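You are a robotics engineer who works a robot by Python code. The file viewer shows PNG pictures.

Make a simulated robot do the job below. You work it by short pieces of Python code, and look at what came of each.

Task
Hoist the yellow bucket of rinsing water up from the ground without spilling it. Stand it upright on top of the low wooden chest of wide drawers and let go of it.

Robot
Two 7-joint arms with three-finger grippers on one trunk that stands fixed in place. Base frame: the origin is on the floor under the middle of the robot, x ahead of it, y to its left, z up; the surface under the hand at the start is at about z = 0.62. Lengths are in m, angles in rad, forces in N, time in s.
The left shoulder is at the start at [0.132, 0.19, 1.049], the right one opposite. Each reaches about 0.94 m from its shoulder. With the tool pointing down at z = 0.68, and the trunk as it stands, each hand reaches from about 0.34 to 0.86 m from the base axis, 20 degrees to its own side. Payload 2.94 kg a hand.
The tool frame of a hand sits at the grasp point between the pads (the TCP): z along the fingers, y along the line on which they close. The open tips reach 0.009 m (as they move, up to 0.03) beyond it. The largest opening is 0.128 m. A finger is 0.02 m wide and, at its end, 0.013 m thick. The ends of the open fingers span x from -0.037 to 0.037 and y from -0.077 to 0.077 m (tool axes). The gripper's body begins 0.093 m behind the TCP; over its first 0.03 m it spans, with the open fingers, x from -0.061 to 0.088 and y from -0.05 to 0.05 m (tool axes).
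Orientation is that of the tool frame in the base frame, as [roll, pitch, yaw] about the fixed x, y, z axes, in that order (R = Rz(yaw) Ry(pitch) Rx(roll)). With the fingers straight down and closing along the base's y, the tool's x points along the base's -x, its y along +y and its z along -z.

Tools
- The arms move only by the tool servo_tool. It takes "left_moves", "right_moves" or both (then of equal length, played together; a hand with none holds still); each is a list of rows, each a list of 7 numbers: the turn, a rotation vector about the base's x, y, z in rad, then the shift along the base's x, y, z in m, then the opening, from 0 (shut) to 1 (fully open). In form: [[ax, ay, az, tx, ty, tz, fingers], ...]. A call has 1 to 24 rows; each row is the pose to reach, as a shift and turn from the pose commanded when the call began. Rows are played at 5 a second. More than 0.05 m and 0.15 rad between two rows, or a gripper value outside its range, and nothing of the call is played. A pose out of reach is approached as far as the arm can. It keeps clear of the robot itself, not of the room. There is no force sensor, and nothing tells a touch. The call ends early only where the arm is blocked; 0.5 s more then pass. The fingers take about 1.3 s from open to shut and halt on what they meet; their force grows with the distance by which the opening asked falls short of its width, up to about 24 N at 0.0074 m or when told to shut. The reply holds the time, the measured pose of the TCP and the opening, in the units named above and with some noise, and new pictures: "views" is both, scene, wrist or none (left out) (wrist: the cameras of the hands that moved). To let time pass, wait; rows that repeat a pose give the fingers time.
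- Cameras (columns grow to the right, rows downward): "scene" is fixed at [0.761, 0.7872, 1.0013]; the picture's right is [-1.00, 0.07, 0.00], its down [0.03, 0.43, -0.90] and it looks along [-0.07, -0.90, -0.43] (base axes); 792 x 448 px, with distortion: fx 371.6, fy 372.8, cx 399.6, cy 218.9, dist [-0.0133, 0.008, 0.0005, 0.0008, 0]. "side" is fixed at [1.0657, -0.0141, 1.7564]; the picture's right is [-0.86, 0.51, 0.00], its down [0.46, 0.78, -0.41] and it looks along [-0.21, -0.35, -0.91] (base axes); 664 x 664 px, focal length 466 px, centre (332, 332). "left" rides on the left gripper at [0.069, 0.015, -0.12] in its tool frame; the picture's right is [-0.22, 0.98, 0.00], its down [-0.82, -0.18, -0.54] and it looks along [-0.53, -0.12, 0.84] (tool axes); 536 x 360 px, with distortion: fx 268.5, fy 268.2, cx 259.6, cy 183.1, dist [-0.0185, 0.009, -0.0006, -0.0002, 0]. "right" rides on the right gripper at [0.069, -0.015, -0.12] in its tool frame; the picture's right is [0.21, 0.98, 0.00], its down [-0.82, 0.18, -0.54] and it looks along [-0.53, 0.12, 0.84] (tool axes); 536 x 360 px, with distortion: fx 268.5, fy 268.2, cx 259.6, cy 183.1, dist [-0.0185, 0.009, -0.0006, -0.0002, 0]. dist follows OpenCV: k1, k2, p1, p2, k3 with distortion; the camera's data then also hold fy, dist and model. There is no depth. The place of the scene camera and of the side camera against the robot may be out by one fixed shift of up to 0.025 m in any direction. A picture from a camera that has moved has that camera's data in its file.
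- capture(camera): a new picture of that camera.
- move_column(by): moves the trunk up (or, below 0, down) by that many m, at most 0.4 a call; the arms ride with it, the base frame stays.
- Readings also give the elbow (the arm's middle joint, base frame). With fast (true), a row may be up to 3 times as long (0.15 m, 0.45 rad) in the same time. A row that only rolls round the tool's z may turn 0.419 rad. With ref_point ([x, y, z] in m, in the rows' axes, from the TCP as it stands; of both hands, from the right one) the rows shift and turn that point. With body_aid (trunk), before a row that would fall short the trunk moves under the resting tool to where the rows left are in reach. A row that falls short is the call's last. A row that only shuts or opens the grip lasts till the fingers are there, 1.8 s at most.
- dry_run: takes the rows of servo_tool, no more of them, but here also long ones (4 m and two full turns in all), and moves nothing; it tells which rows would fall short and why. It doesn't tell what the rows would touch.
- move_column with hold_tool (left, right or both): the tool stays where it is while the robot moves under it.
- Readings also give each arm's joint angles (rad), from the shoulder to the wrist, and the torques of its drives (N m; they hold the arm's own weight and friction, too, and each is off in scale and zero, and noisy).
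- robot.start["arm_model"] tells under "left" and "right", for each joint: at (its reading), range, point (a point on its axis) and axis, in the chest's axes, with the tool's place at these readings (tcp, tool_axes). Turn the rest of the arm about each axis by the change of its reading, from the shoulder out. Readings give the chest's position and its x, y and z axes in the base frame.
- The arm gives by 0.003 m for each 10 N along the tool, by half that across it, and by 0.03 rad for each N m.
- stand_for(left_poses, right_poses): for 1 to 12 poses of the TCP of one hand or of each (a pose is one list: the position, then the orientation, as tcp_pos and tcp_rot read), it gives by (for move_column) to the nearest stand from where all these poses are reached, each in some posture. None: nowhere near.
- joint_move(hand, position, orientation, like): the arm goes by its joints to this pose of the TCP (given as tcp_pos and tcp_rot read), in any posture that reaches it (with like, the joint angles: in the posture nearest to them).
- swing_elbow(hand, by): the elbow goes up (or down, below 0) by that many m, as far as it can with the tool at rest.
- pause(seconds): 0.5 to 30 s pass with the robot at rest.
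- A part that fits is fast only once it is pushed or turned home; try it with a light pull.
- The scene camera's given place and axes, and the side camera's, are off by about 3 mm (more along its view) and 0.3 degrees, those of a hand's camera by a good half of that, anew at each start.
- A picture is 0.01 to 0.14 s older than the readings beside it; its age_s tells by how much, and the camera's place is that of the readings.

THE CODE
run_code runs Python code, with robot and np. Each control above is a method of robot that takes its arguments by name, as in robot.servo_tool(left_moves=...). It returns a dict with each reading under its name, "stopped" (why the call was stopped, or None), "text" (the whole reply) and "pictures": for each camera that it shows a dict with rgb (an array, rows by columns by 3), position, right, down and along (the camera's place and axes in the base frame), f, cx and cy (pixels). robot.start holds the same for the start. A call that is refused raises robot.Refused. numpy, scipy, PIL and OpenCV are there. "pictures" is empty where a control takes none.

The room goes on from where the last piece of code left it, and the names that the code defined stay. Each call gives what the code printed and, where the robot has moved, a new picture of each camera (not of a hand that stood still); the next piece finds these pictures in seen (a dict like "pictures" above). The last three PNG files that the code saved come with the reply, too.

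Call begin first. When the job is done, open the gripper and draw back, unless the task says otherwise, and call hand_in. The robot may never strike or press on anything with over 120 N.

Request:
begin()

```text
The code runs in /workdir/runs/start0.
t: 0.0
left_tcp_pos: [0.4893, 0.0173, 0.9174]
left_tcp_rot: [3.141, -0.001, -3.139]
left_width: 0.1281
left_joint angles: [1.951, 0.901, -0.822, 2.077, 1.681, -1.955, 1.613]
left_joint torques: [21.3, 5.35, 9.61, 0.55, 0.07, -0.03, 0.06]
left_elbow: [0.4704, 0.3301, 1.0265]
right_tcp_pos: [0.4778, -0.4784, 0.9688]
right_tcp_rot: [-3.141, -0.001, -3.14]
right_width: 0.1279
right_joint angles: [0.403, 1.667, 0.707, 1.756, 1.703, -2.002, 0.354]
right_joint torques: [8.9, 18.51, 6.71, -1.47, 0.08, 0.04, 0.3]
right_elbow: [0.1817, -0.5532, 1.0621]
trunk travel left (down, up): [-0.25, 0.297]
chest position: [0.0833, -0.0005, 1.0511]
chest axes: [[0.7985, -0.0002, -0.602], [0.0002, 1.0, 0.0], [0.602, -0.0001, 0.7985]]
at 0 s; pictures: scene, right, left, side
```

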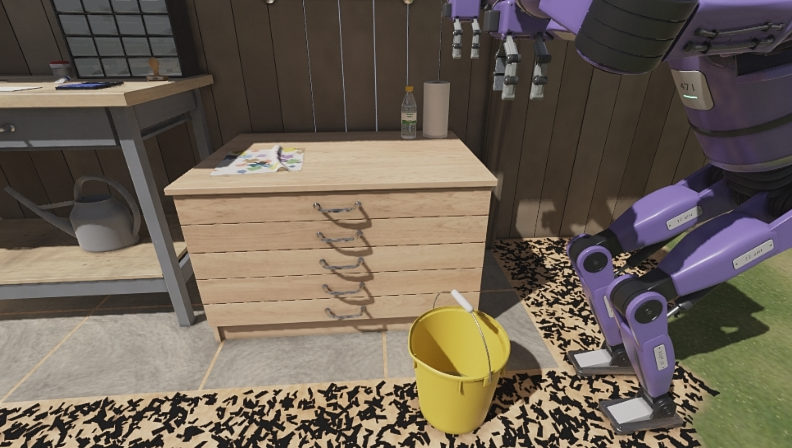

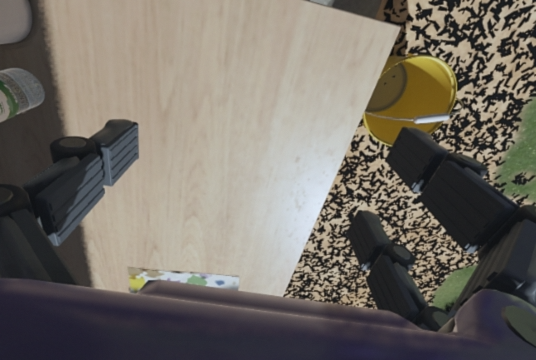

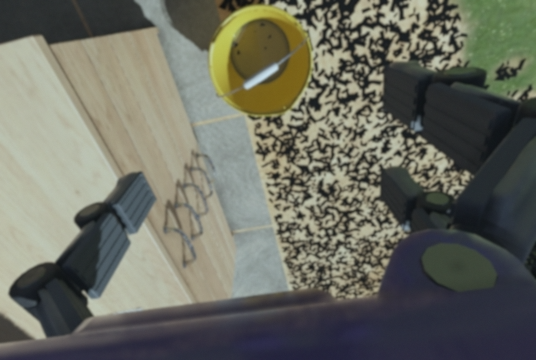

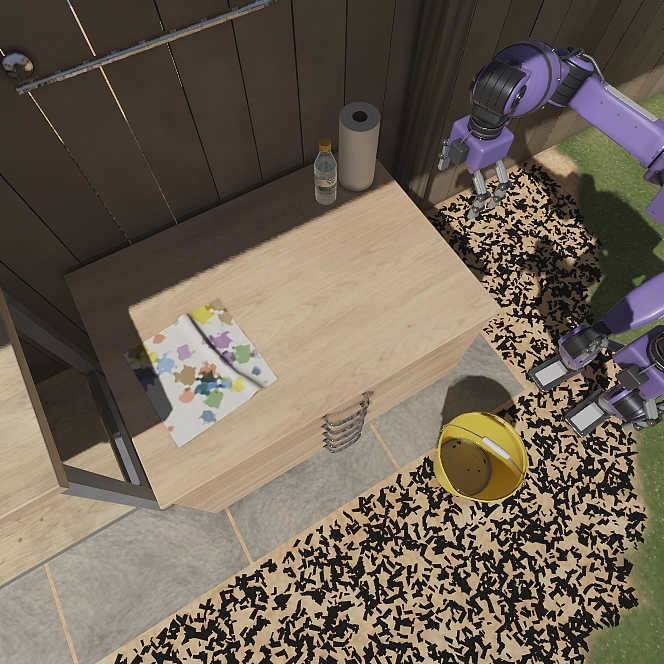

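```python
from PIL import Image
import json
st=robot.start
print(st.keys())
for k,v in st['pictures'].items():
    print(k,{a:(b if a!='rgb' else b.shape) for a,b in v.items()})
print(st['arm_model'])
def crop(p,box,s,name):
    im=Image.fromarray(p['rgb']).crop(box)
    im=im.resize((im.width*s,im.height*s),Image.BICUBIC); im.save(name)
P=st['pictures']
crop(P['scene'],(380,270,540,448),6,'a.png')
crop(P['side'],(410,380,560,530),6,'b.png')
crop(P['left'],(190,0,340,130),7,'c.png')
```

```text
dict_keys(['stopped', 'text', 't', 'left_tcp_pos', 'left_tcp_rot', 'left_width', 'left_joint angles', 'left_joint torques', 'left_elbow', 'right_tcp_pos', 'right_tcp_rot', 'right_width', 'right_joint angles', 'right_joint torques', 'right_elbow', 'trunk travel left (down, up)', 'chest position', 'chest axes', 'pictures', 'arm_model'])
scene {'position': array([0.761 , 0.7872, 1.0013]), 'right': array([-0.9974,  0.0727,  0.    ]), 'down': array([ 0.0313,  0.4297, -0.9025]), 'along': array([-0.0656, -0.9001, -0.4308]), 'f': 371.6, 'cx': 399.6, 'cy': 218.9, 'fy': 372.8, 'dist': array([-0.0133,  0.008 ,  0.0005,  0.0008,  0.    ]), 'model': 'radial', 'age_s': 0.044, 'rgb': (448, 792, 3)}
right {'position': array([ 0.4068, -0.4939,  1.0891]), 'right': array([-2.125e-01,  9.772e-01, -4.000e-04]), 'down': array([0.8225, 0.1791, 0.5399]), 'along': array([ 0.5276,  0.1143, -0.8417]), 'f': 268.5, 'cx': 259.6, 'cy': 183.1, 'fy': 268.2, 'dist': array([-0.0185,  0.009 , -0.0006, -0.0002,  0.    ]), 'model': 'radial', 'age_s': 0.026, 'rgb': (360, 536, 3)}
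left {'position': array([0.419 , 0.0315, 1.0372]), 'right': array([2.133e-01, 9.770e-01, 3.000e-04]), 'down': array([ 0.8208, -0.1793,  0.5423]), 'along': array([ 0.5299, -0.1154, -0.8402]), 'f': 268.5, 'cx': 259.6, 'cy': 183.1, 'fy': 268.2, 'dist': array([-0.0185,  0.009 , -0.0006, -0.0002,  0.    ]), 'model': 'radial', 'age_s': 0.027, 'rgb': (360, 536, 3)}
side {'position': array([ 1.0657, -0.0141,  1.7564]), 'right': array([-0.8603,  0.5097,  0.    ]), 'down': array([ 0.4645,  0.784 , -0.4118]), 'along': array([-0.2099, -0.3543, -0.9113]), 'f': 465.9, 'cx': 332.0, 'cy': 332.0, 'age_s': 0.049, 'rgb': (664, 664, 3)}
{'left': {'at': [1.95128, 0.90146, -0.82222, 2.07764, 1.68023, -1.95547, 1.61268], 'range': [[-1.15192, 2.96706], [-0.40143, 2.56563], [-2.56563, 2.56563], [0.03491, 2.51327], [-2.86234, 2.86234], [-2.00713, 2.00713], [-3.00197, 3.00197]], 'point': [[0.02, 0.1256, 0.0], [0.04, 0.1898, 0.0282], [0.1236, 0.239, 0.0784], [0.3228, 0.3283, 0.2135], [0.3183, 0.2288, 0.2645], [0.2598, 0.0172, 0.3278], [0.2929, 0.0172, 0.2839]], 'axis': [[0.0, -0.9553, -0.2955], [-0.3713, -0.2744, 0.887], [-0.7656, -0.4501, -0.4597], [0.6296, -0.3773, -0.6792], [0.256, 0.9261, -0.2772], [-0.7979, 0.0405, -0.6014], [-0.6019, 0.0001, 0.7986]], 'slides': [False, False, False, False, False, False, False], 'tcp': [0.403, 0.0172, 0.1378], 'tool_axes': [[-0.7986, -0.0013, -0.6019], [-0.001, 1.0, -0.0008], [0.6019, -0.0001, -0.7986]]}, 'right': {'at': [0.40247, 1.66731, 0.70599, 1.75545, 1.70309, -2.00172, 0.35465], 'range': [[-1.15192, 2.96706], [-0.40143, 2.56563], [-2.56563, 2.56563], [0.03491, 2.51327], [-2.86234, 2.86234], [-2.00713, 2.00713], [-3.00197, 3.00197]], 'point': [[0.02, -0.1256, 0.0], [0.0285, -0.1981, 0.0016], [0.0371, -0.3062, 0.0138], [0.0714, -0.5544, 0.0699], [0.1225,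 -0.5502, 0.1694], [0.2206, -0.4782, 0.3628], [0.2537, -0.4782, 0.3189]], 'axis': [[0.0, -0.9553, 0.2955], [-0.9201, -0.1158, -0.3742], [0.0792, -0.9906, 0.1117], [-0.8889, -0.0195, 0.4577], [0.429, 0.3152, 0.8465], [0.2765, -0.938, 0.2091], [0.6022, -0.0005, -0.7984]], 'slides': [False, False, False, False, False, False, False], 'tcp': [0.3639, -0.4783, 0.1728], 'tool_axes': [[-0.7984, 0.0006, -0.6022], [0.0007, 1.0, -0.0001], [0.6022, -0.0005, -0.7984]]}}
at 0 s; pictures: a.png, b.png, c.png
```

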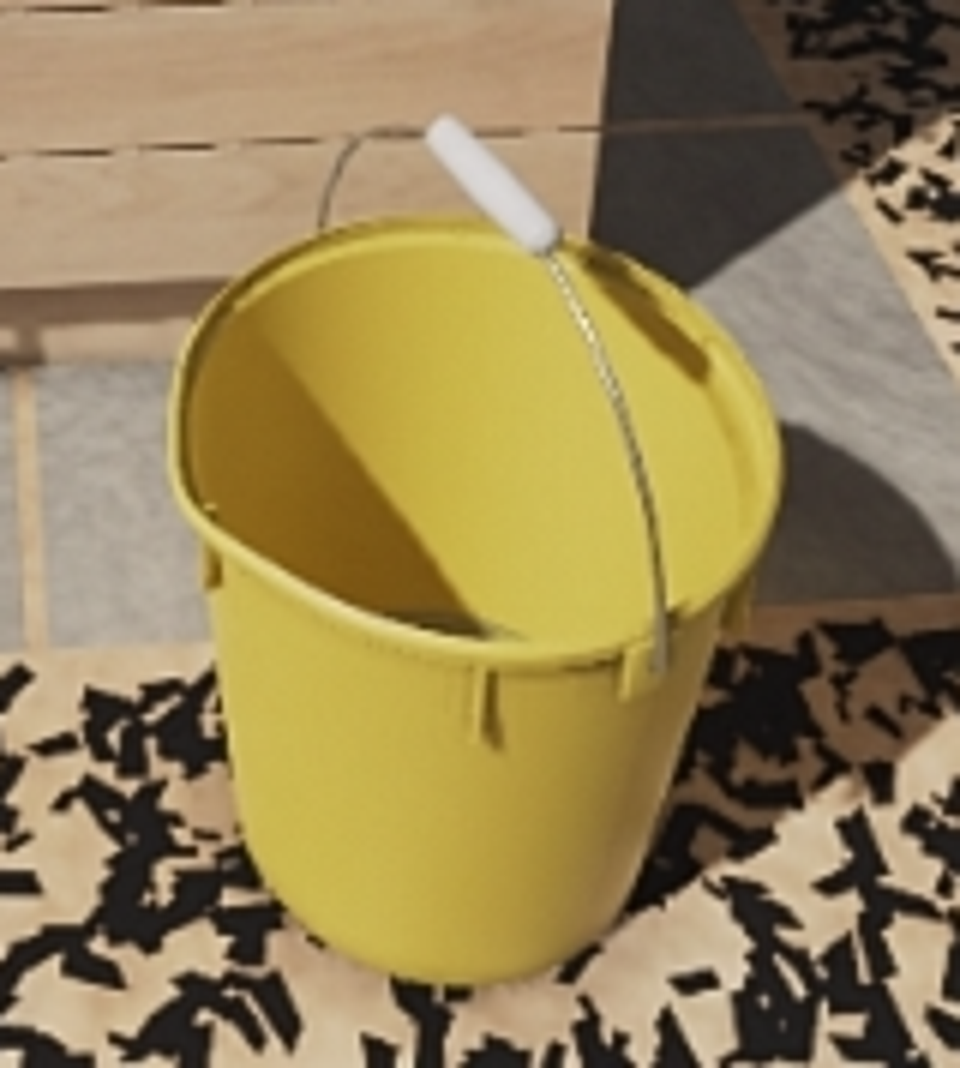

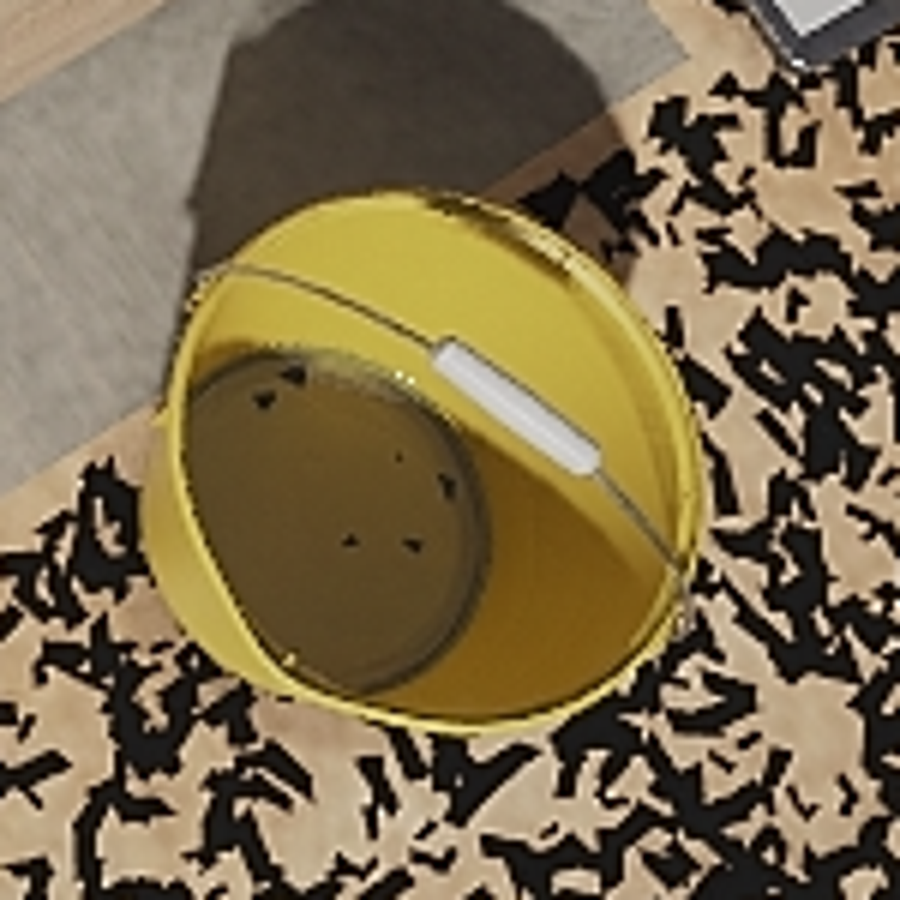

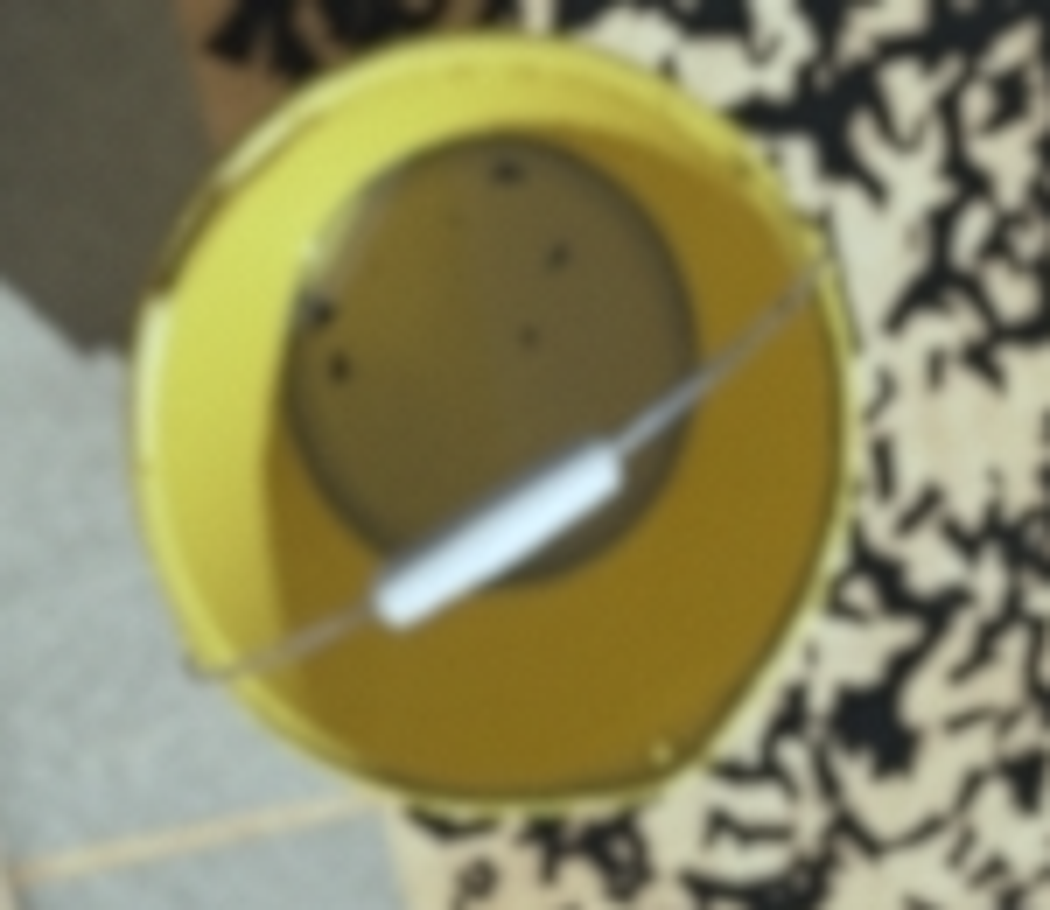

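```python
import cv2
from scipy.spatial.transform import Rotation as Rot
np.set_printoptions(precision=4,suppress=True)
def ray(p,uv):
    K=np.array([[p['f'],0,p['cx']],[0,p.get('fy',p['f']),p['cy']],[0,0,1]])
    d=np.array(p.get('dist',np.zeros(5)),float)
    x,y=cv2.undistortPoints(np.array([[uv]],float),K,d)[0,0]
    v=p['right']*x+p['down']*y+p['along']
    return np.array(p['position']),v/np.linalg.norm(v)
def proj(p,X):
    X=np.atleast_2d(X)-p['position']
    c=np.stack([X@p['right'],X@p['down'],X@p['along']],1)
    K=np.array([[p['f'],0,p['cx']],[0,p.get('fy',p['f']),p['cy']],[0,0,1]])
    d=np.array(p.get('dist',np.zeros(5)),float)
    return cv2.projectPoints(c,np.zeros(3),np.zeros(3),K,d)[0][:,0]
def tri(*obs):
    A=np.zeros((3,3));b=np.zeros(3);rs=[]
    for p,uv in obs:
        o,v=ray(p,uv);M=np.eye(3)-np.outer(v,v);A+=M;b+=M@o;rs.append((o,M))
    X=np.linalg.solve(A,b)
    return X,[round(float(np.linalg.norm(M@(X-o))),4) for o,M in rs]
def onz(p,uv,z):
    o,v=ray(p,uv);return o+v*(z-o[2])/v[2]
sc=lambda u,v:(P['scene'],(380+u/6,270+v/6))
sd=lambda u,v:(P['side'],(410+u/6,380+v/6))
lf=lambda u,v:(P['left'],(190+u/7,v/7))
for name,o in dict(e1=(sc(437,125),sd(440,352),lf(385,608)),e2=(sc(548,240),sd(596,465),lf(615,460)),piv=(sc(660,670),sd(685,615),lf(828,225)),spout=(sc(210,510),sd(290,658),lf(660,750))).items():
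    print(name,tri(*o),tri(*o[:2]))
# chest corners
for n,a,b in [('near R',(497,180),(499,310)),('near L',(165,188),(163,508)),('far R',(453,131),(380,160)),('far L',(240,133),(66,273))]:
    print(n,tri((P['scene'],a),(P['side'],b)))
print('bottle',tri((P['scene'],(408,137)),(P['side'],(326,200))),tri((P['scene'],(409,88)),(P['side'],(325,144))))
print('roll',tri((P['scene'],(436,82)),(P['side'],(360,116))))
for uv in [(180,446),(277,375),(220,298),(124,354)]: print('cloth',onz(P['side'],uv,0.62))
```

```text
e1 (array([ 0.554 , -0.0289,  0.3943]), [0.0048, 0.007, 0.0056]) (array([ 0.552 , -0.0264,  0.3931]), [0.0052, 0.0052])
e2 (array([0.5241, 0.0526, 0.3939]), [0.0046, 0.0073, 0.0058]) (array([0.5209, 0.0538, 0.3916]), [0.0052, 0.0052])
piv (array([0.4835, 0.1456, 0.2492]), [0.0098, 0.0154, 0.0075]) (array([0.4771, 0.1443, 0.2419]), [0.0119, 0.0119])
spout (array([0.6642, 0.0552, 0.2548]), [0.0049, 0.007, 0.0055]) (array([0.6619, 0.057 , 0.2529]), [0.0053, 0.0053])
near R (array([ 0.3771, -0.2813,  0.6142]), [0.0028, 0.0028])
near L (array([ 1.3656, -0.2716,  0.6183]), [0.004, 0.004])
far R (array([ 0.3872, -0.8805,  0.6398]), [0.0108, 0.0108])
far L (array([ 1.3692, -0.9968,  0.6183]), [0.0095, 0.0095])
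bottle (array([ 0.5997, -0.8452,  0.6214]), [0.0055, 0.0055]) (array([ 0.5947, -0.8576,  0.827 ]), [0.0075, 0.0075])
roll (array([ 0.4762, -0.8758,  0.8495]), [0.0092, 0.0092])
cloth [ 1.2728 -0.3832  0.62  ]
cloth [ 0.9873 -0.4236  0.62  ]
cloth [ 1.018  -0.7028  0.62  ]
cloth [ 1.3051 -0.6793  0.62  ]
at 0 s; pictures: none, as the robot has not moved
```

```python
def yawpose(p,dy): return list(p)+[np.pi,0,float((np.pi+np.radians(dy)+np.pi)%(2*np.pi)-np.pi)]
for dy in (-70,110):
  for p in [(0.538,0.012,0.385),(0.538,0.012,0.7),(0.538,0.012,1.07),(0.58,-0.49,1.07),(0.58,-0.49,1.0)]:
    try:
        r=robot.stand_for(right_poses=[yawpose(p,dy)]); print(dy,p,r['text'])
    except Exception as e: print(e)
r=robot.stand_for(right_poses=[yawpose(p,-70) for p in [(0.538,0.012,0.385),(0.538,0.012,1.07),(0.58,-0.49,1.07)]]); print(r)
r=robot.dry_run(left_moves=[[0,0,0,-0.05,0.2,0,1],[0,0,0,-0.08,0.42,0,1]]);print(r['text'])
```

```text
-70 (0.538, 0.012, 0.385) by: -0.1
-70 (0.538, 0.012, 0.7) by: 0.1
-70 (0.538, 0.012, 1.07) by: None
-70 (0.58, -0.49, 1.07) by: 0.1
-70 (0.58, -0.49, 1.0) by: 0.1
110 (0.538, 0.012, 0.385) by: -0.1
110 (0.538, 0.012, 0.7) by: 0.1
110 (0.538, 0.012, 1.07) by: None
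110 (0.58, -0.49, 1.07) by: 0.1
110 (0.58, -0.49, 1.0) by: 0.1
{'stopped': None, 'text': 'by: None', 'by': None, 'pictures': {}}
every row is in reach
at 0 s; pictures: scene, side
```

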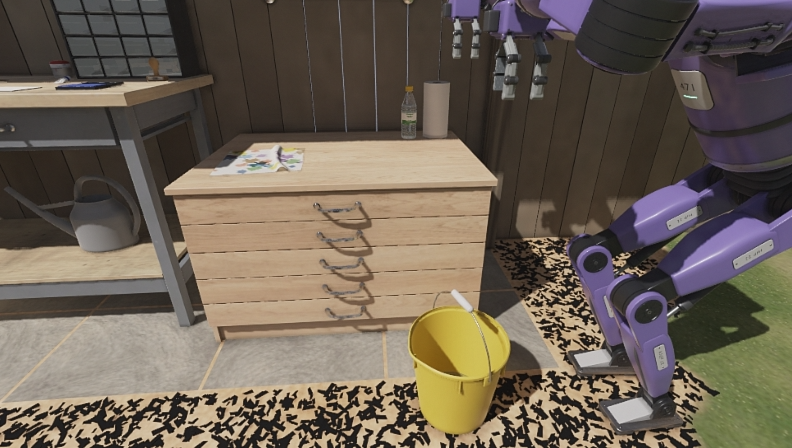

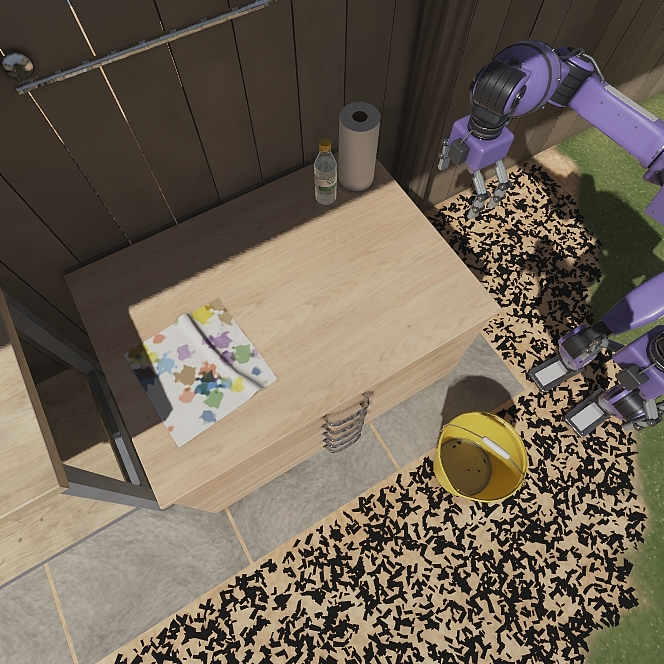

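```python
last={}
def show(r):
    last.update({k:v for k,v in r.items() if k!='pictures'})
    print(r['text'])
def rows_lin(d,rv=(0,0,0),g=1,n=None,smooth=True,step=0.035,astep=0.11):
    d=np.array(d,float);rv=np.array(rv,float)
    if n is None: n=int(min(24,max(2,np.ceil(max(np.linalg.norm(d)/step,np.linalg.norm(rv)/astep)*(1.3 if smooth else 1)))))
    t=np.arange(1,n+1)/n
    s=(1-np.cos(np.pi*t))/2 if smooth else t
    return [list(rv*a)+list(d*a)+[g] for a in s]
r=robot.servo_tool(left_moves=rows_lin((-0.09,0.45,-0.03),n=20),views='wrist');show(r)
L1=r['pictures']['left']
for p in [(0.538,0.012,0.385),(0.538,0.012,0.7),(0.538,0.012,0.9),(0.538,0.012,1.0),(0.538,0.012,1.07),(0.6,-0.05,1.07),(0.6,-0.1,1.07),(0.58,-0.3,1.07),(0.58,-0.49,1.07),(0.58,-0.49,1.0)]:
    r=robot.stand_for(right_poses=[yawpose(p,-70)]); print(p,r['text'])
```

```text
t: 4.4
left_tcp_pos: [0.3971, 0.4666, 0.8869]
left_tcp_rot: [-3.141, -0.001, -3.141]
left_width: 0.1281
left_joint angles: [1.723, 2.346, -1.237, 2.136, 1.941, -1.316, 0.241]
left_joint torques: [2.66, 9.16, 9.51, -2.63, -0.15, -0.01, 0.13]
left_elbow: [0.071, 0.5175, 1.2012]
right_tcp_pos: [0.4779, -0.4783, 0.9688]
right_tcp_rot: [-3.141, -0.001, -3.14]
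right_width: 0.1279
right_joint angles: [0.412, 1.665, 0.703, 1.756, 1.702, -2.009, 0.356]
right_joint torques: [8.82, 19.24, 6.34, -0.9, 0.0, 0.04, 0.29]
right_elbow: [0.1824, -0.5557, 1.0625]
left joints allow a turn about the tool's z of: [3.316, -2.967]
trunk travel left (down, up): [-0.25, 0.297]
chest position: [0.0845, -0.0003, 1.0487]
chest axes: [[0.7979, 0.0, -0.6028], [0.0, 1.0, 0.0], [0.6028, 0.0, 0.7979]]
(0.538, 0.012, 0.385) by: -0.1
(0.538, 0.012, 0.7) by: 0.0
(0.538, 0.012, 0.9) by: 0.0
(0.538, 0.012, 1.0) by: 0.0
(0.538, 0.012, 1.07) by: 0.0
(0.6, -0.05, 1.07) by: 0.1
(0.6, -0.1, 1.07) by: 0.1
(0.58, -0.3, 1.07) by: 0.0
(0.58, -0.49, 1.07) by: 0.1
(0.58, -0.49, 1.0) by: 0.1
at 4 s; pictures: scene, left, side
```

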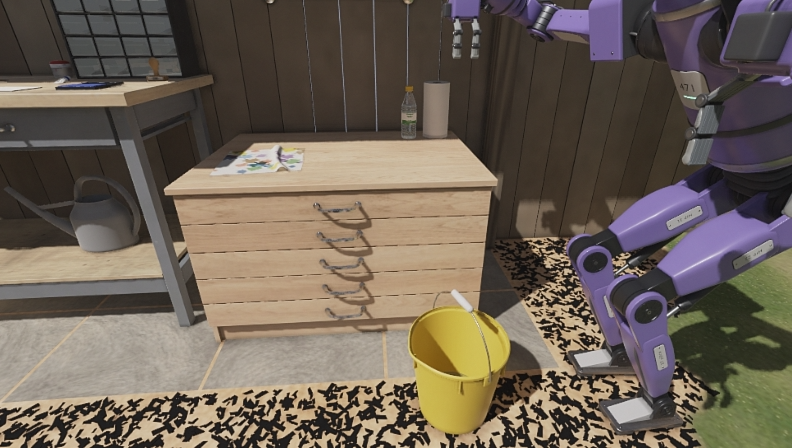

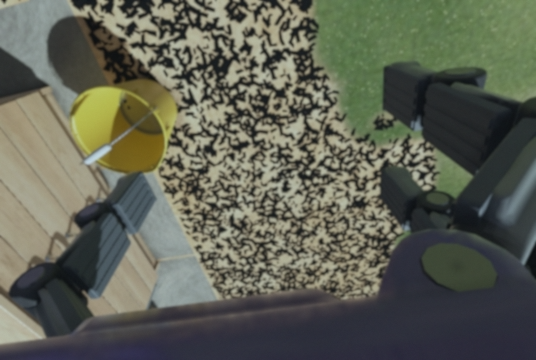

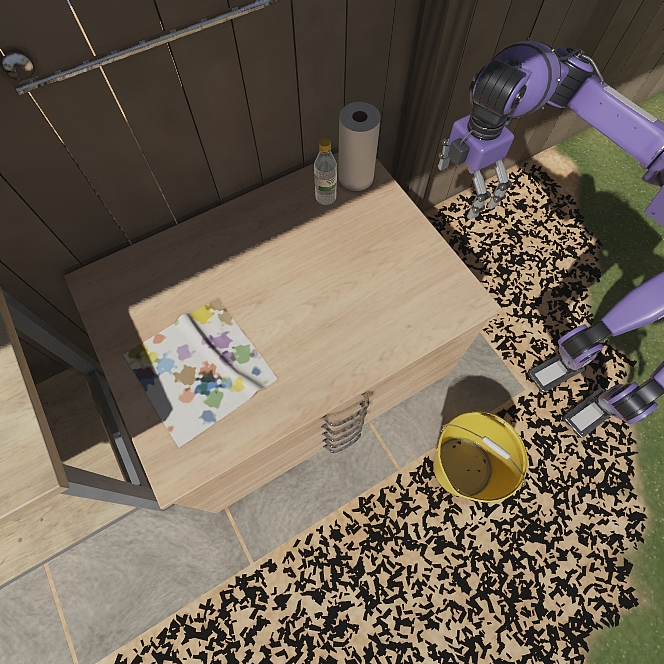

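```python
r=robot.move_column(by=0.2);show(r)
def cur(h='right'):
    return np.array(last[h+'_tcp_pos']),Rot.from_euler('xyz',last[h+'_tcp_rot'])
def Ryaw(dy): return Rot.from_euler('xyz',[np.pi,0,np.pi+np.radians(dy)])
def rel(p,R,g=1,h='right'):
    p0,R0=cur(h)
    return list((R*R0.inv()).as_rotvec())+list(np.array(p)-p0)+[g]
for dy in(-70,110):
    rows=[rel(p,Ryaw(dy)) for p in [(0.58,-0.49,1.0),(0.58,-0.49,1.07),(0.56,-0.25,1.07),(0.538,0.012,1.07),(0.538,0.012,0.8),(0.538,0.012,0.7),(0.538,0.012,0.6)]]
    print(dy,robot.dry_run(right_moves=rows)['text'])
```

```text
t: 7.4
left_tcp_pos: [0.3984, 0.4668, 1.0865]
left_tcp_rot: [3.141, -0.002, -3.139]
left_width: 0.1281
left_joint angles: [1.103, 2.213, -0.883, 2.023, 2.019, -1.248, 0.229]
left_joint torques: [7.1, 15.4, 9.09, -3.03, 0.05, 0.02, 0.01]
left_elbow: [0.0766, 0.5137, 1.4166]
right_tcp_pos: [0.4775, -0.4775, 1.1669]
right_tcp_rot: [-3.14, -0.007, -3.141]
right_width: 0.1279
right_joint angles: [0.773, 1.826, -0.079, 1.662, 1.827, -1.796, 0.29]
right_joint torques: [11.78, 19.67, 7.89, -2.95, 0.0, -0.01, 0.36]
right_elbow: [0.16, -0.5432, 1.3221]
trunk travel left (down, up): [-0.45, 0.097]
chest position: [0.0428, 0.0009, 1.2434]
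chest axes: [[0.9114, 0.0, -0.4114], [0.0001, 1.0, 0.0002], [0.4114, -0.0002, 0.9114]]
-70 right hand would fall short: row 3, 4, 5 (row 3: the arm would meet the robot's body; short by 0.131 m and 0.0 rad; another posture of the arm reaches the last pose; with body_aid the robot looks for a place from which the rows are in reach)
110 right hand would fall short: row 3, 4, 5 (row 3: the arm would meet the robot's body; short by 0.145 m and 0.0 rad; another posture of the arm reaches the last pose; with body_aid the robot looks for a place from which the rows are in reach)
at 7 s; pictures: scene, right, left, side
```

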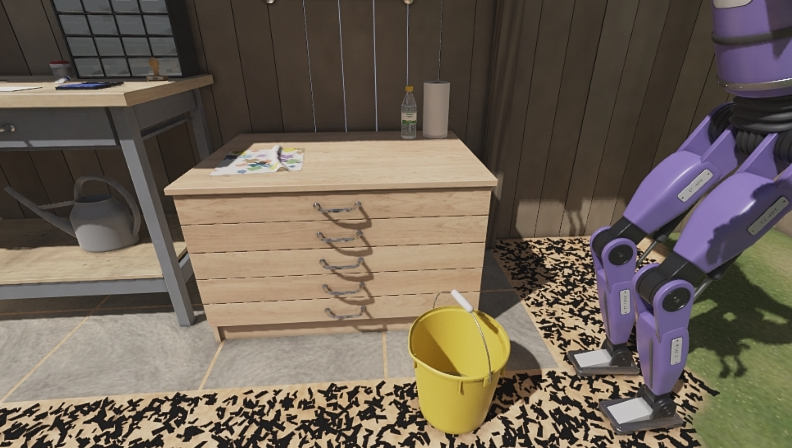

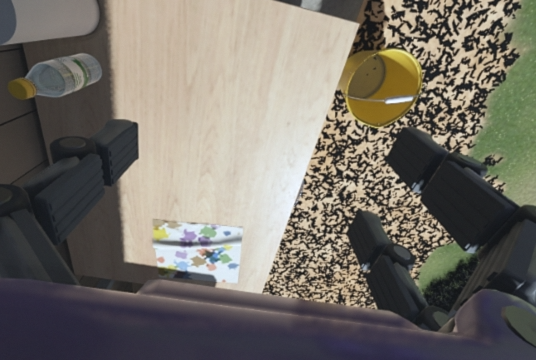

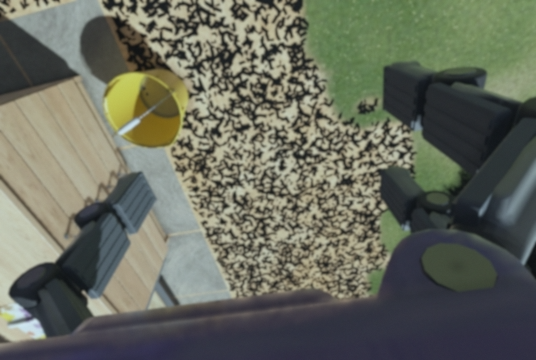

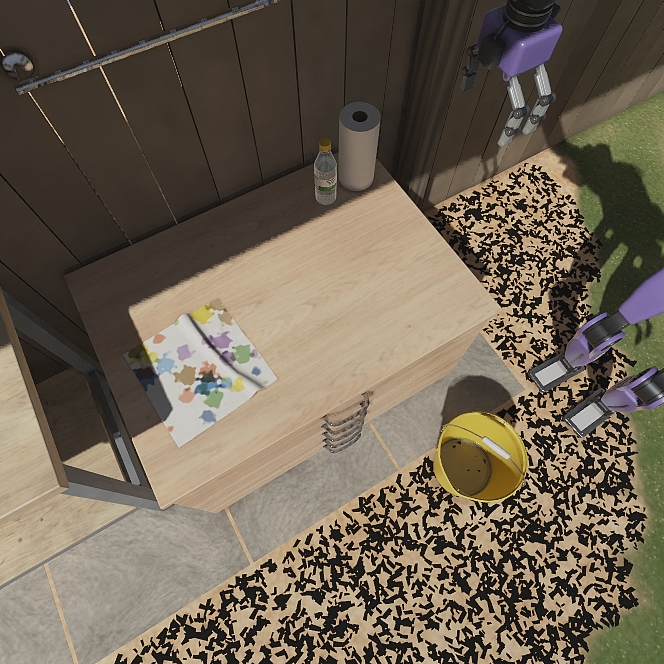

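```python
AM=robot.start['arm_model']['right']
def fk(q,cp=None,ca=None):
    cp=np.array(last['chest position']) if cp is None else cp
    ca=np.array(last['chest axes']).T if ca is None else ca
    R=np.eye(3);t=np.zeros(3);pts=[];axs=[]
    for i in range(7):
        p=np.array(AM['point'][i]);a=np.array(AM['axis'][i]);a=a/np.linalg.norm(a)
        pts.append(cp+ca@(R@p+t));axs.append(ca@R@a)
        Ri=Rot.from_rotvec(a*(q[i]-AM['at'][i])).as_matrix()
        t=R@(p-Ri@p)+t;R=R@Ri
    return cp+ca@(R@np.array(AM['tcp'])+t),ca@R@np.array(AM['tool_axes']).T,np.array(pts),np.array(axs)
p,R,pts,axs=fk(last['right_joint angles']);print(p,R,pts,sep='\n')
for dy in (0,-70,110):
  for x,z in [(0.54,1.07),(0.62,1.07),(0.48,1.07)]:
    rows=[rel((x,y,z),Ryaw(dy)) for y in np.arange(-0.5,0.06,0.05)]
    print(dy,x,z,robot.dry_run(right_moves=rows)['text'])
```

```text
[ 0.477  -0.4771  1.1678]
[[-1.     -0.     -0.0045]
 [ 0.0001  1.     -0.0032]
 [ 0.0045 -0.0032 -1.    ]]
[[ 0.061  -0.1247  1.2351]
 [ 0.0772 -0.1959  1.2342]
 [ 0.0921 -0.3011  1.2591]
 [ 0.1569 -0.5407  1.3248]
 [ 0.2644 -0.5401  1.356 ]
 [ 0.4781 -0.4763  1.4058]
 [ 0.4778 -0.4765  1.3508]]
0 0.54 1.07 right hand would fall short: row 5, 6, 7, 8, 9, 10, 11, 12 (row 5: the arm would meet the robot's body; short by 0.038 m and 0.0 rad; another posture of the arm reaches the last pose; with body_aid the robot looks for a place from which the rows are in reach)
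0 0.62 1.07 right hand would fall short: row 1, 2, 3, 4, 5, 6, 7, 8, 9, 10, 11, 12 (row 1: the arm would meet the robot's body; short by 0.074 m and 0.0 rad; another posture of the arm reaches the last pose; with body_aid the robot looks for a place from which the rows are in reach)
0 0.48 1.07 right hand would fall short: row 6, 7, 8, 9, 10, 11, 12 (row 6: the arm would meet the robot's body; short by 0.007 m and 0.0 rad; another posture of the arm reaches the last pose; with body_aid the robot looks for a place from which the rows are in reach)
-70 0.54 1.07 right hand would fall short: row 5, 6, 7, 8, 9, 10, 11, 12 (row 5: the arm would meet the robot's body; short by 0.051 m and 0.0 rad; another posture of the arm reaches the last pose; with body_aid the robot looks for a place from which the rows are in reach)
-70 0.62 1.07 right hand would fall short: row 1, 2, 3, 4, 5, 6, 7, 8, 9, 10, 11, 12 (row 1: the arm would meet the robot's body; short by 0.065 m and 0.454 rad; another posture of the arm reaches the last pose; with body_aid the robot looks for a place from which the rows are in reach)
-70 0.48 1.07 right hand would fall short: row 6, 7, 8, 9, 10, 11, 12 (row 6: the arm would meet the robot's body; short by 0.019 m and 0.0 rad; another posture of the arm reaches the last pose; with body_aid the robot looks for a place from which the rows are in reach)
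110 0.54 1.07 right hand would fall short: row 5, 6, 7, 8, 9, 10, 11, 12 (row 5: the arm would meet the robot's body; short by 0.038 m and 0.0 rad; another posture of the arm reaches the last pose; with body_aid the robot looks for a place from which the rows are in reach)
110 0.62 1.07 right hand would fall short: row 1, 2, 3, 4, 5, 6, 7, 8, 9, 10, 11, 12 (row 1: the arm would meet the robot's body; short by 0.062 m and 0.681 rad; another posture of the arm reaches the last pose; with body_aid the robot looks for a place from which the rows are in reach)
110 0.48 1.07 right hand would fall short: row 6, 7, 8, 9, 10, 11, 12 (row 6: the arm would meet the robot's body; short by 0.017 m and 0.0 rad; another posture of the arm reaches the last pose; with body_aid the robot looks for a place from which the rows are in reach)
at 7 s; pictures: scene, side
```

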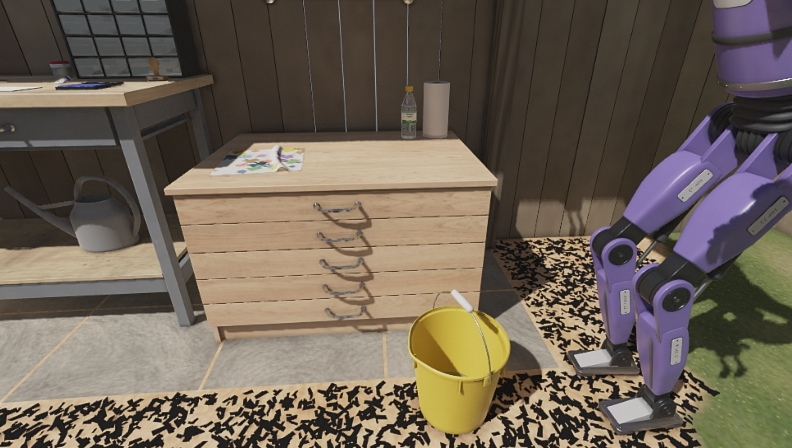

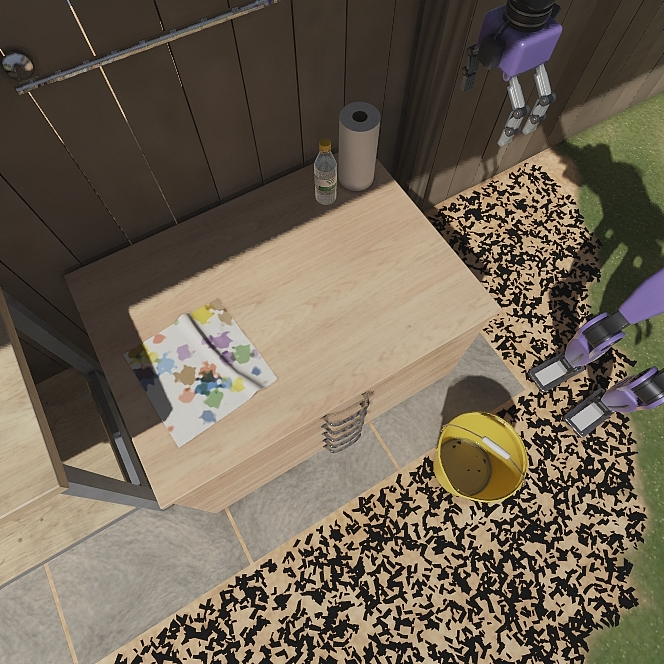

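```python
from scipy.optimize import least_squares
lo,hi=np.array(AM['range']).T
def ik(p,R,q0,w=0.02,cp=None,ca=None,qref=None):
    qref=np.array(q0 if qref is None else qref)
    def f(q):
        pp,RR,_,_=fk(q,cp,ca)
        return np.r_[(pp-p)*10,Rot.from_matrix(RR@R.as_matrix().T).as_rotvec()*3,w*(q-qref)]
    s=least_squares(f,np.clip(q0,lo+0.02,hi-0.02),bounds=(lo+0.01,hi-0.01))
    return s.x,np.linalg.norm(s.fun[:6])
def chest(z):
    # interpolate from the two readings
    t=(z-1.0487)/(1.2434-1.0487)
    ang=np.arcsin(0.6028)+t*(np.arcsin(0.4114)-np.arcsin(0.6028))
    return np.array([0.0845+t*(0.0428-0.0845),0,z]),Rot.from_euler('y',ang).as_matrix()
print(np.array(last['chest axes']).T,chest(1.2434)[1])
for dy in (-70,110):
  q=np.array([1.9,1.2,0.5,1.5,1.5,-1.6,0])
  for p,cz in [((0.58,-0.49,1.0),1.243),((0.58,-0.49,1.07),1.243),((0.56,-0.25,1.07),1.243),((0.54,0.012,1.07),1.243),((0.54,0.012,0.8),1.243),((0.54,0.012,0.7),1.243),((0.54,0.012,0.385),0.9)]:
    q,e=ik(np.array(p),Ryaw(dy),q,cp=chest(cz)[0],ca=chest(cz)[1])
    print(dy,p,q,round(e,4),fk(q,*chest(cz))[2][3])
```

```text
[[ 0.9114  0.0001  0.4114]
 [ 0.      1.     -0.0002]
 [-0.4114  0.0002  0.9114]] [[ 0.9115  0.      0.4114]
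 [ 0.      1.      0.    ]
 [-0.4114  0.      0.9115]]
-70 (0.58, -0.49, 1.0) [ 0.9492  1.1205  0.0315  1.3822  1.0379 -1.9971  1.295 ] 0.0003 [ 0.2664 -0.486   1.1136]
-70 (0.58, -0.49, 1.07) [ 1.0761  1.2895 -0.1291  1.3682  1.2466 -1.9971  1.3628] 0.0001 [ 0.2689 -0.5042  1.1782]
-70 (0.56, -0.25, 1.07) [ 1.3003  1.1451 -0.4512  1.8109  1.4371 -1.9971  2.0567] 0.0002 [ 0.3305 -0.4572  1.1729]
-70 (0.54, 0.012, 1.07) [ 1.6441  0.6588 -0.7763  1.7467  1.3938 -1.9971  2.5531] 0.0002 [ 0.437  -0.2801  1.1741]
-70 (0.54, 0.012, 0.8) [ 1.3221  0.5841 -1.0486  1.5802  1.0318 -1.573   2.3981] 0.0001 [ 0.3861 -0.2879  1.0534]
-70 (0.54, 0.012, 0.7) [ 1.2418  0.496  -1.1243  1.3651  0.9387 -1.3897  2.3118] 0.0001 [ 0.3663 -0.2664  1.0167]
-70 (0.54, 0.012, 0.385) [ 1.4728  0.6638 -0.996   1.7184  0.8357 -1.5902  2.4593] 0.0001 [ 0.408  -0.2982  0.6375]
110 (0.58, -0.49, 1.0) [ 0.9816  1.3178 -0.2511  1.3845  1.31   -1.7999 -1.759 ] 0.0003 [ 0.2503 -0.5128  1.1696]
110 (0.58, -0.49, 1.07) [ 1.0992  1.3609 -0.2436  1.3697  1.3453 -1.9219 -1.7558] 0.0 [ 0.2614 -0.5118  1.199 ]
110 (0.56, -0.25, 1.07) [ 1.3003  1.1451 -0.4512  1.8109  1.4371 -1.9971 -1.0849] 0.0002 [ 0.3305 -0.4572  1.1729]
110 (0.54, 0.012, 1.07) [ 1.6441  0.6589 -0.7763  1.7468  1.3939 -1.9971 -0.5885] 0.0002 [ 0.437  -0.2801  1.1741]
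110 (0.54, 0.012, 0.8) [ 1.3221  0.5842 -1.0486  1.5802  1.0318 -1.573  -0.7435] 0.0001 [ 0.3861 -0.2879  1.0534]
110 (0.54, 0.012, 0.7) [ 1.2418  0.496  -1.1243  1.3652  0.9387 -1.3897 -0.8298] 0.0001 [ 0.3663 -0.2664  1.0167]
110 (0.54, 0.012, 0.385) [ 1.4728  0.6638 -0.996   1.7184  0.8357 -1.5902 -0.6823] 0.0001 [ 0.408  -0.2982  0.6375]
at 7 s; pictures: none, as the robot has not moved
```

```python
pp=(0.55,-0.40,1.10)
q,e=ik(np.array(pp),Ryaw(-70),np.array([1.35,1.3,-0.5,1.6,1.5,-1.85,1.8]));print(q,e,fk(q)[2][3])
r=robot.joint_move(hand='right',position=list(pp),orientation=yawpose(pp,-70)[3:],like=list(q));show(r)
rows=[rel(p,Ryaw(-70)) for p in [(0.58,-0.49,1.0),(0.58,-0.49,1.07),(0.56,-0.25,1.07),(0.538,0.012,1.07),(0.538,0.012,0.8),(0.538,0.012,0.7),(0.538,0.012,0.6)]]
print(robot.dry_run(right_moves=rows)['text'])
```

```text
[ 1.2004  1.493  -0.4444  1.6617  1.5892 -1.8506  1.6975] 8.063775198437231e-05 [ 0.2488 -0.52    1.2447]
Traceback (most recent call last):
  File "code8", line 4, in <module>
    r=robot.joint_move(hand='right',position=list(pp),orientation=yawpose(pp,-70)[3:],like=list(q));show(r)
Refused: it found no way there; nothing moved
at 7 s; pictures: scene, side
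```

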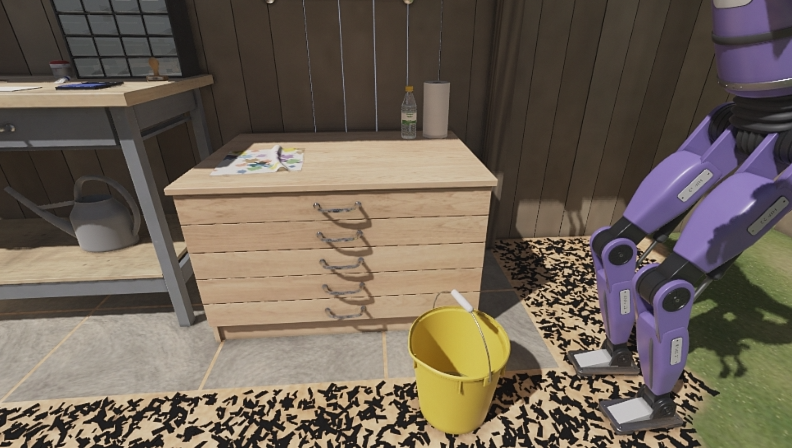

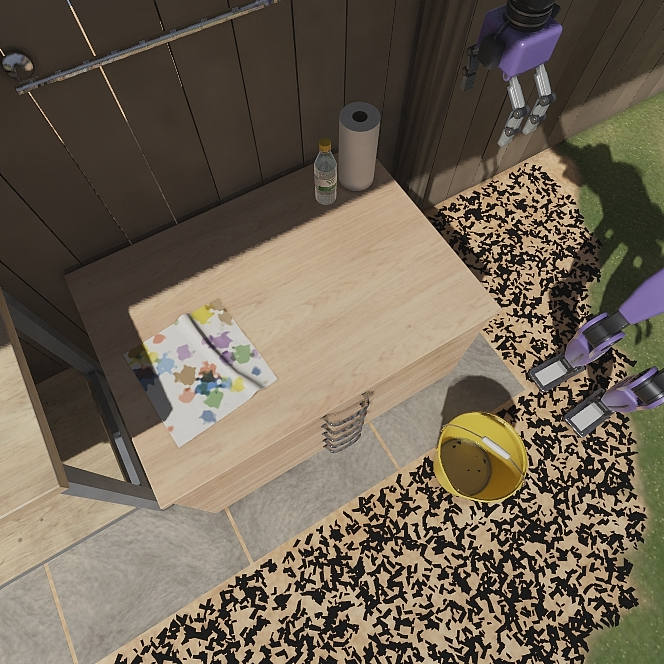

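```python
p0,R0=cur()
for d in [(0.05,0,0),(0.1,0,0),(0.15,0,0),(0,0.1,0),(0,0.2,0),(0,0.3,0),(0,0,-0.1),(0,0,-0.2),(0,0,-0.3),(0.05,0,-0.3),(0.06,0.2,-0.3),(0.06,0.49,-0.3),(0.06,0.49,-0.1),(0.07,0.08,-0.07)]:
    print(d,robot.dry_run(right_moves=[[0,0,0,*d,1]])['text'])
```

```text
(0.05, 0, 0) right hand would fall short: row 1 (row 1: the arm would meet the robot's body; short by 0.009 m and 0.0 rad; another posture of the arm reaches the last pose; with body_aid the robot looks for a place from which the rows are in reach)
(0.1, 0, 0) right hand would fall short: row 1 (row 1: the arm would meet the robot's body; short by 0.059 m and 0.0 rad; another posture of the arm reaches the last pose; with body_aid the robot looks for a place from which the rows are in reach)
(0.15, 0, 0) right hand would fall short: row 1 (row 1: the arm would meet the robot's body; short by 0.109 m and 0.0 rad; another posture of the arm reaches the last pose; with body_aid the robot looks for a place from which the rows are in reach)
(0, 0.1, 0) every row is in reach
(0, 0.2, 0) right hand would fall short: row 1 (row 1: the arm would meet the robot's body; short by 0.087 m and 0.0 rad; another posture of the arm reaches the last pose; with body_aid the robot looks for a place from which the rows are in reach)
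(0, 0.3, 0) right hand would fall short: row 1 (row 1: the arm would meet the robot's body; short by 0.187 m and 0.0 rad; another posture of the arm reaches the last pose; with body_aid the robot looks for a place from which the rows are in reach)
(0, 0, -0.1) every row is in reach
(0, 0, -0.2) every row is in reach
(0, 0, -0.3) every row is in reach
(0.05, 0, -0.3) every row is in reach
(0.06, 0.2, -0.3) every row is in reach
(0.06, 0.49, -0.3) right hand would fall short: row 1 (row 1: the arm would meet the robot's body; short by 0.235 m and 0.0 rad; another posture of the arm reaches the last pose; with body_aid the robot looks for a place from which the rows are in reach)
(0.06, 0.49, -0.1) right hand would fall short: row 1 (row 1: the arm would meet the robot's body; short by 0.387 m and 0.0 rad; another posture of the arm reaches the last pose; with body_aid the robot looks for a place from which the rows are in reach)
(0.07, 0.08, -0.07) every row is in reach
at 7 s; pictures: scene, side
```

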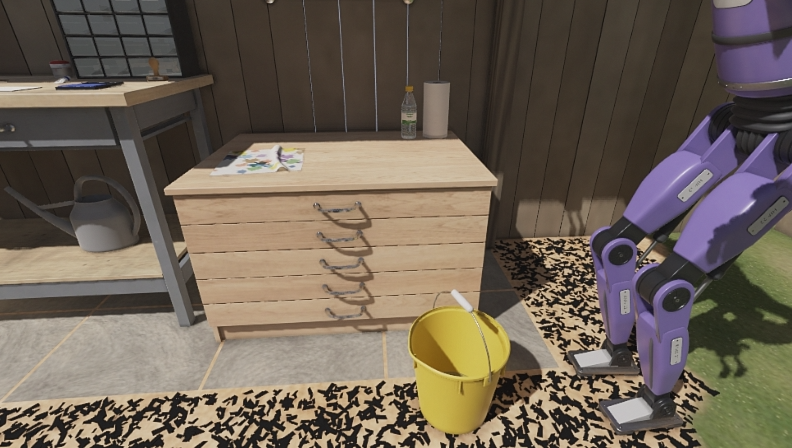

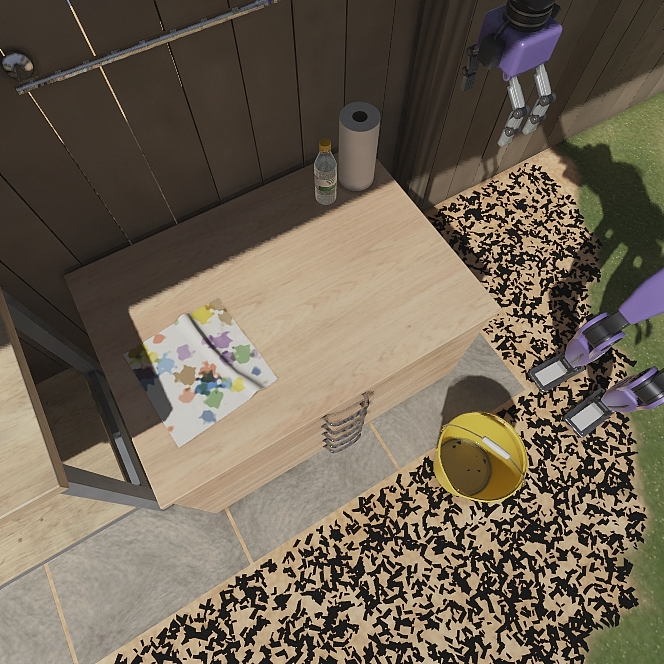

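```python
done=False
for pp in [(0.54,0.0,0.95),(0.54,-0.15,1.0),(0.54,-0.3,1.05)]:
  for q1 in (1.9,2.3,1.6):
    q,e=ik(np.array(pp),Ryaw(-70),np.array([q1,0.9,-0.9,1.7,1.5,-1.7,2.3]))
    print(pp,q,round(e,4),fk(q)[2][3])
    try:
        r=robot.joint_move(hand='right',position=list(pp),orientation=yawpose(pp,-70)[3:],like=list(q));show(r);done=True;break
    except robot.Refused as ex: print(ex)
  if done:break
```

```text
(0.54, 0.0, 0.95) [ 1.6226  0.7746 -1.119   1.768   1.3754 -1.6333  2.5348] 0.0001 [ 0.4247 -0.3168  1.1731]
it found no way there; nothing moved
(0.54, 0.0, 0.95) [ 1.7078  0.8078 -1.2373  1.77    1.4408 -1.5419  2.5499] 0.0001 [ 0.4292 -0.3184  1.2018]
it found no way there; nothing moved
(0.54, 0.0, 0.95) [ 1.5669  0.7461 -1.0399  1.7663  1.3284 -1.6963  2.5205] 0.0001 [ 0.4209 -0.3138  1.1534]
it found no way there; nothing moved
(0.54, -0.15, 1.0) [ 1.5535  1.1601 -1.008   1.9212  1.5145 -1.633   2.3224] 0.0001 [ 0.3602 -0.4349  1.2189]
it found no way there; nothing moved
(0.54, -0.15, 1.0) [ 1.6725  1.2032 -1.1738  1.9247  1.5707 -1.5337  2.3255] 0.0001 [ 0.3609 -0.4357  1.2505]
it found no way there; nothing moved
(0.54, -0.15, 1.0) [ 1.4791  1.1219 -0.9001  1.9185  1.473  -1.7034  2.3167] 0.0001 [ 0.3596 -0.4321  1.1967]
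it found no way there; nothing moved
(0.54, -0.3, 1.05) [ 1.5103  1.5079 -0.9602  1.8708  1.6694 -1.5939  1.9696] 0.0002 [ 0.2727 -0.5055  1.2772]
it found no way there; nothing moved
(0.54, -0.3, 1.05) [ 1.6789  1.5444 -1.1826  1.876   1.715  -1.5136  1.9603] 0.0002 [ 0.271  -0.5031  1.3028]
it found no way there; nothing moved
(0.54, -0.3, 1.05) [ 1.3968  1.4673 -0.8019  1.8662  1.6293 -1.6615  1.9746] 0.0002 [ 0.2746 -0.5058  1.2558]
it found no way there; nothing moved
at 7 s; pictures: scene, side
```

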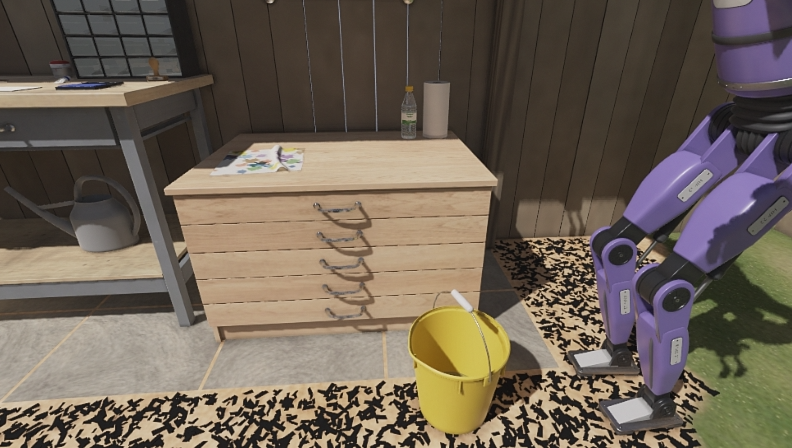

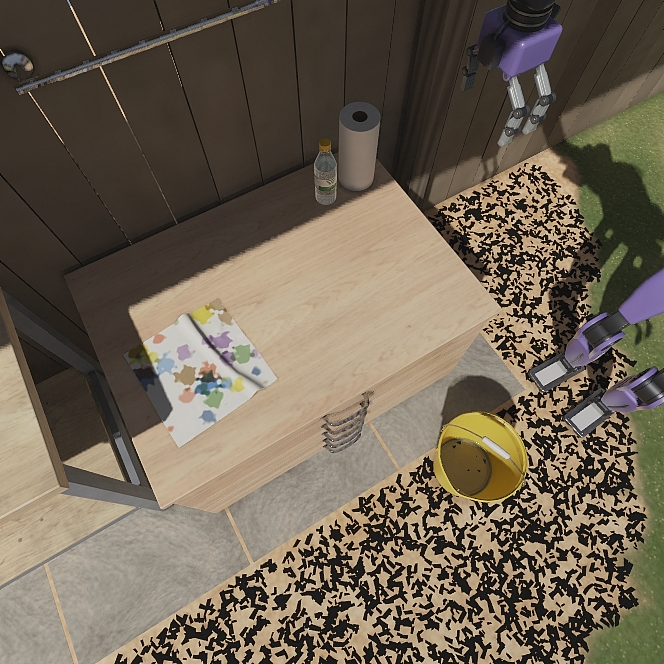

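```python
for d in [(0.05,0,0),(0.1,0,0),(0.2,0,0),(0.09,-0.45,0.03),(0.14,-0.45,-0.3)]:
    print(d,robot.dry_run(left_moves=[[0,0,0,*d,1]])['text'])
r=robot.swing_elbow(hand='right',by=0.1);show(r)
```

```text
(0.05, 0, 0) every row is in reach
(0.1, 0, 0) every row is in reach
(0.2, 0, 0) every row is in reach
(0.09, -0.45, 0.03) every row is in reach
(0.14, -0.45, -0.3) every row is in reach
t: 8.2
left_tcp_pos: [0.3979, 0.4672, 1.0883]
left_tcp_rot: [3.141, -0.001, -3.141]
left_width: 0.1281
left_joint angles: [1.108, 2.22, -0.883, 2.023, 2.025, -1.25, 0.225]
left_joint torques: [7.21, 15.21, 9.37, -3.38, 0.04, 0.01, 0.04]
left_elbow: [0.0769, 0.5091, 1.4191]
right_tcp_pos: [0.4781, -0.4778, 1.1687]
right_tcp_rot: [-3.141, -0.003, -3.141]
right_width: 0.1279
right_joint angles: [0.846, 1.878, -0.194, 1.665, 1.873, -1.747, 0.274]
right_joint torques: [11.72, 18.64, 7.44, -3.26, 0.14, 0.14, 0.31]
right_elbow: [0.1537, -0.5381, 1.3414]
right hand out of reach, approached as far as the arm can: row 1
trunk travel left (down, up): [-0.45, 0.097]
chest position: [0.0438, 0.0012, 1.2414]
chest axes: [[0.9104, 0.0, -0.4137], [0.0, 1.0, -0.0001], [0.4137, 0.0001, 0.9104]]
at 8 s; pictures: scene, side
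```

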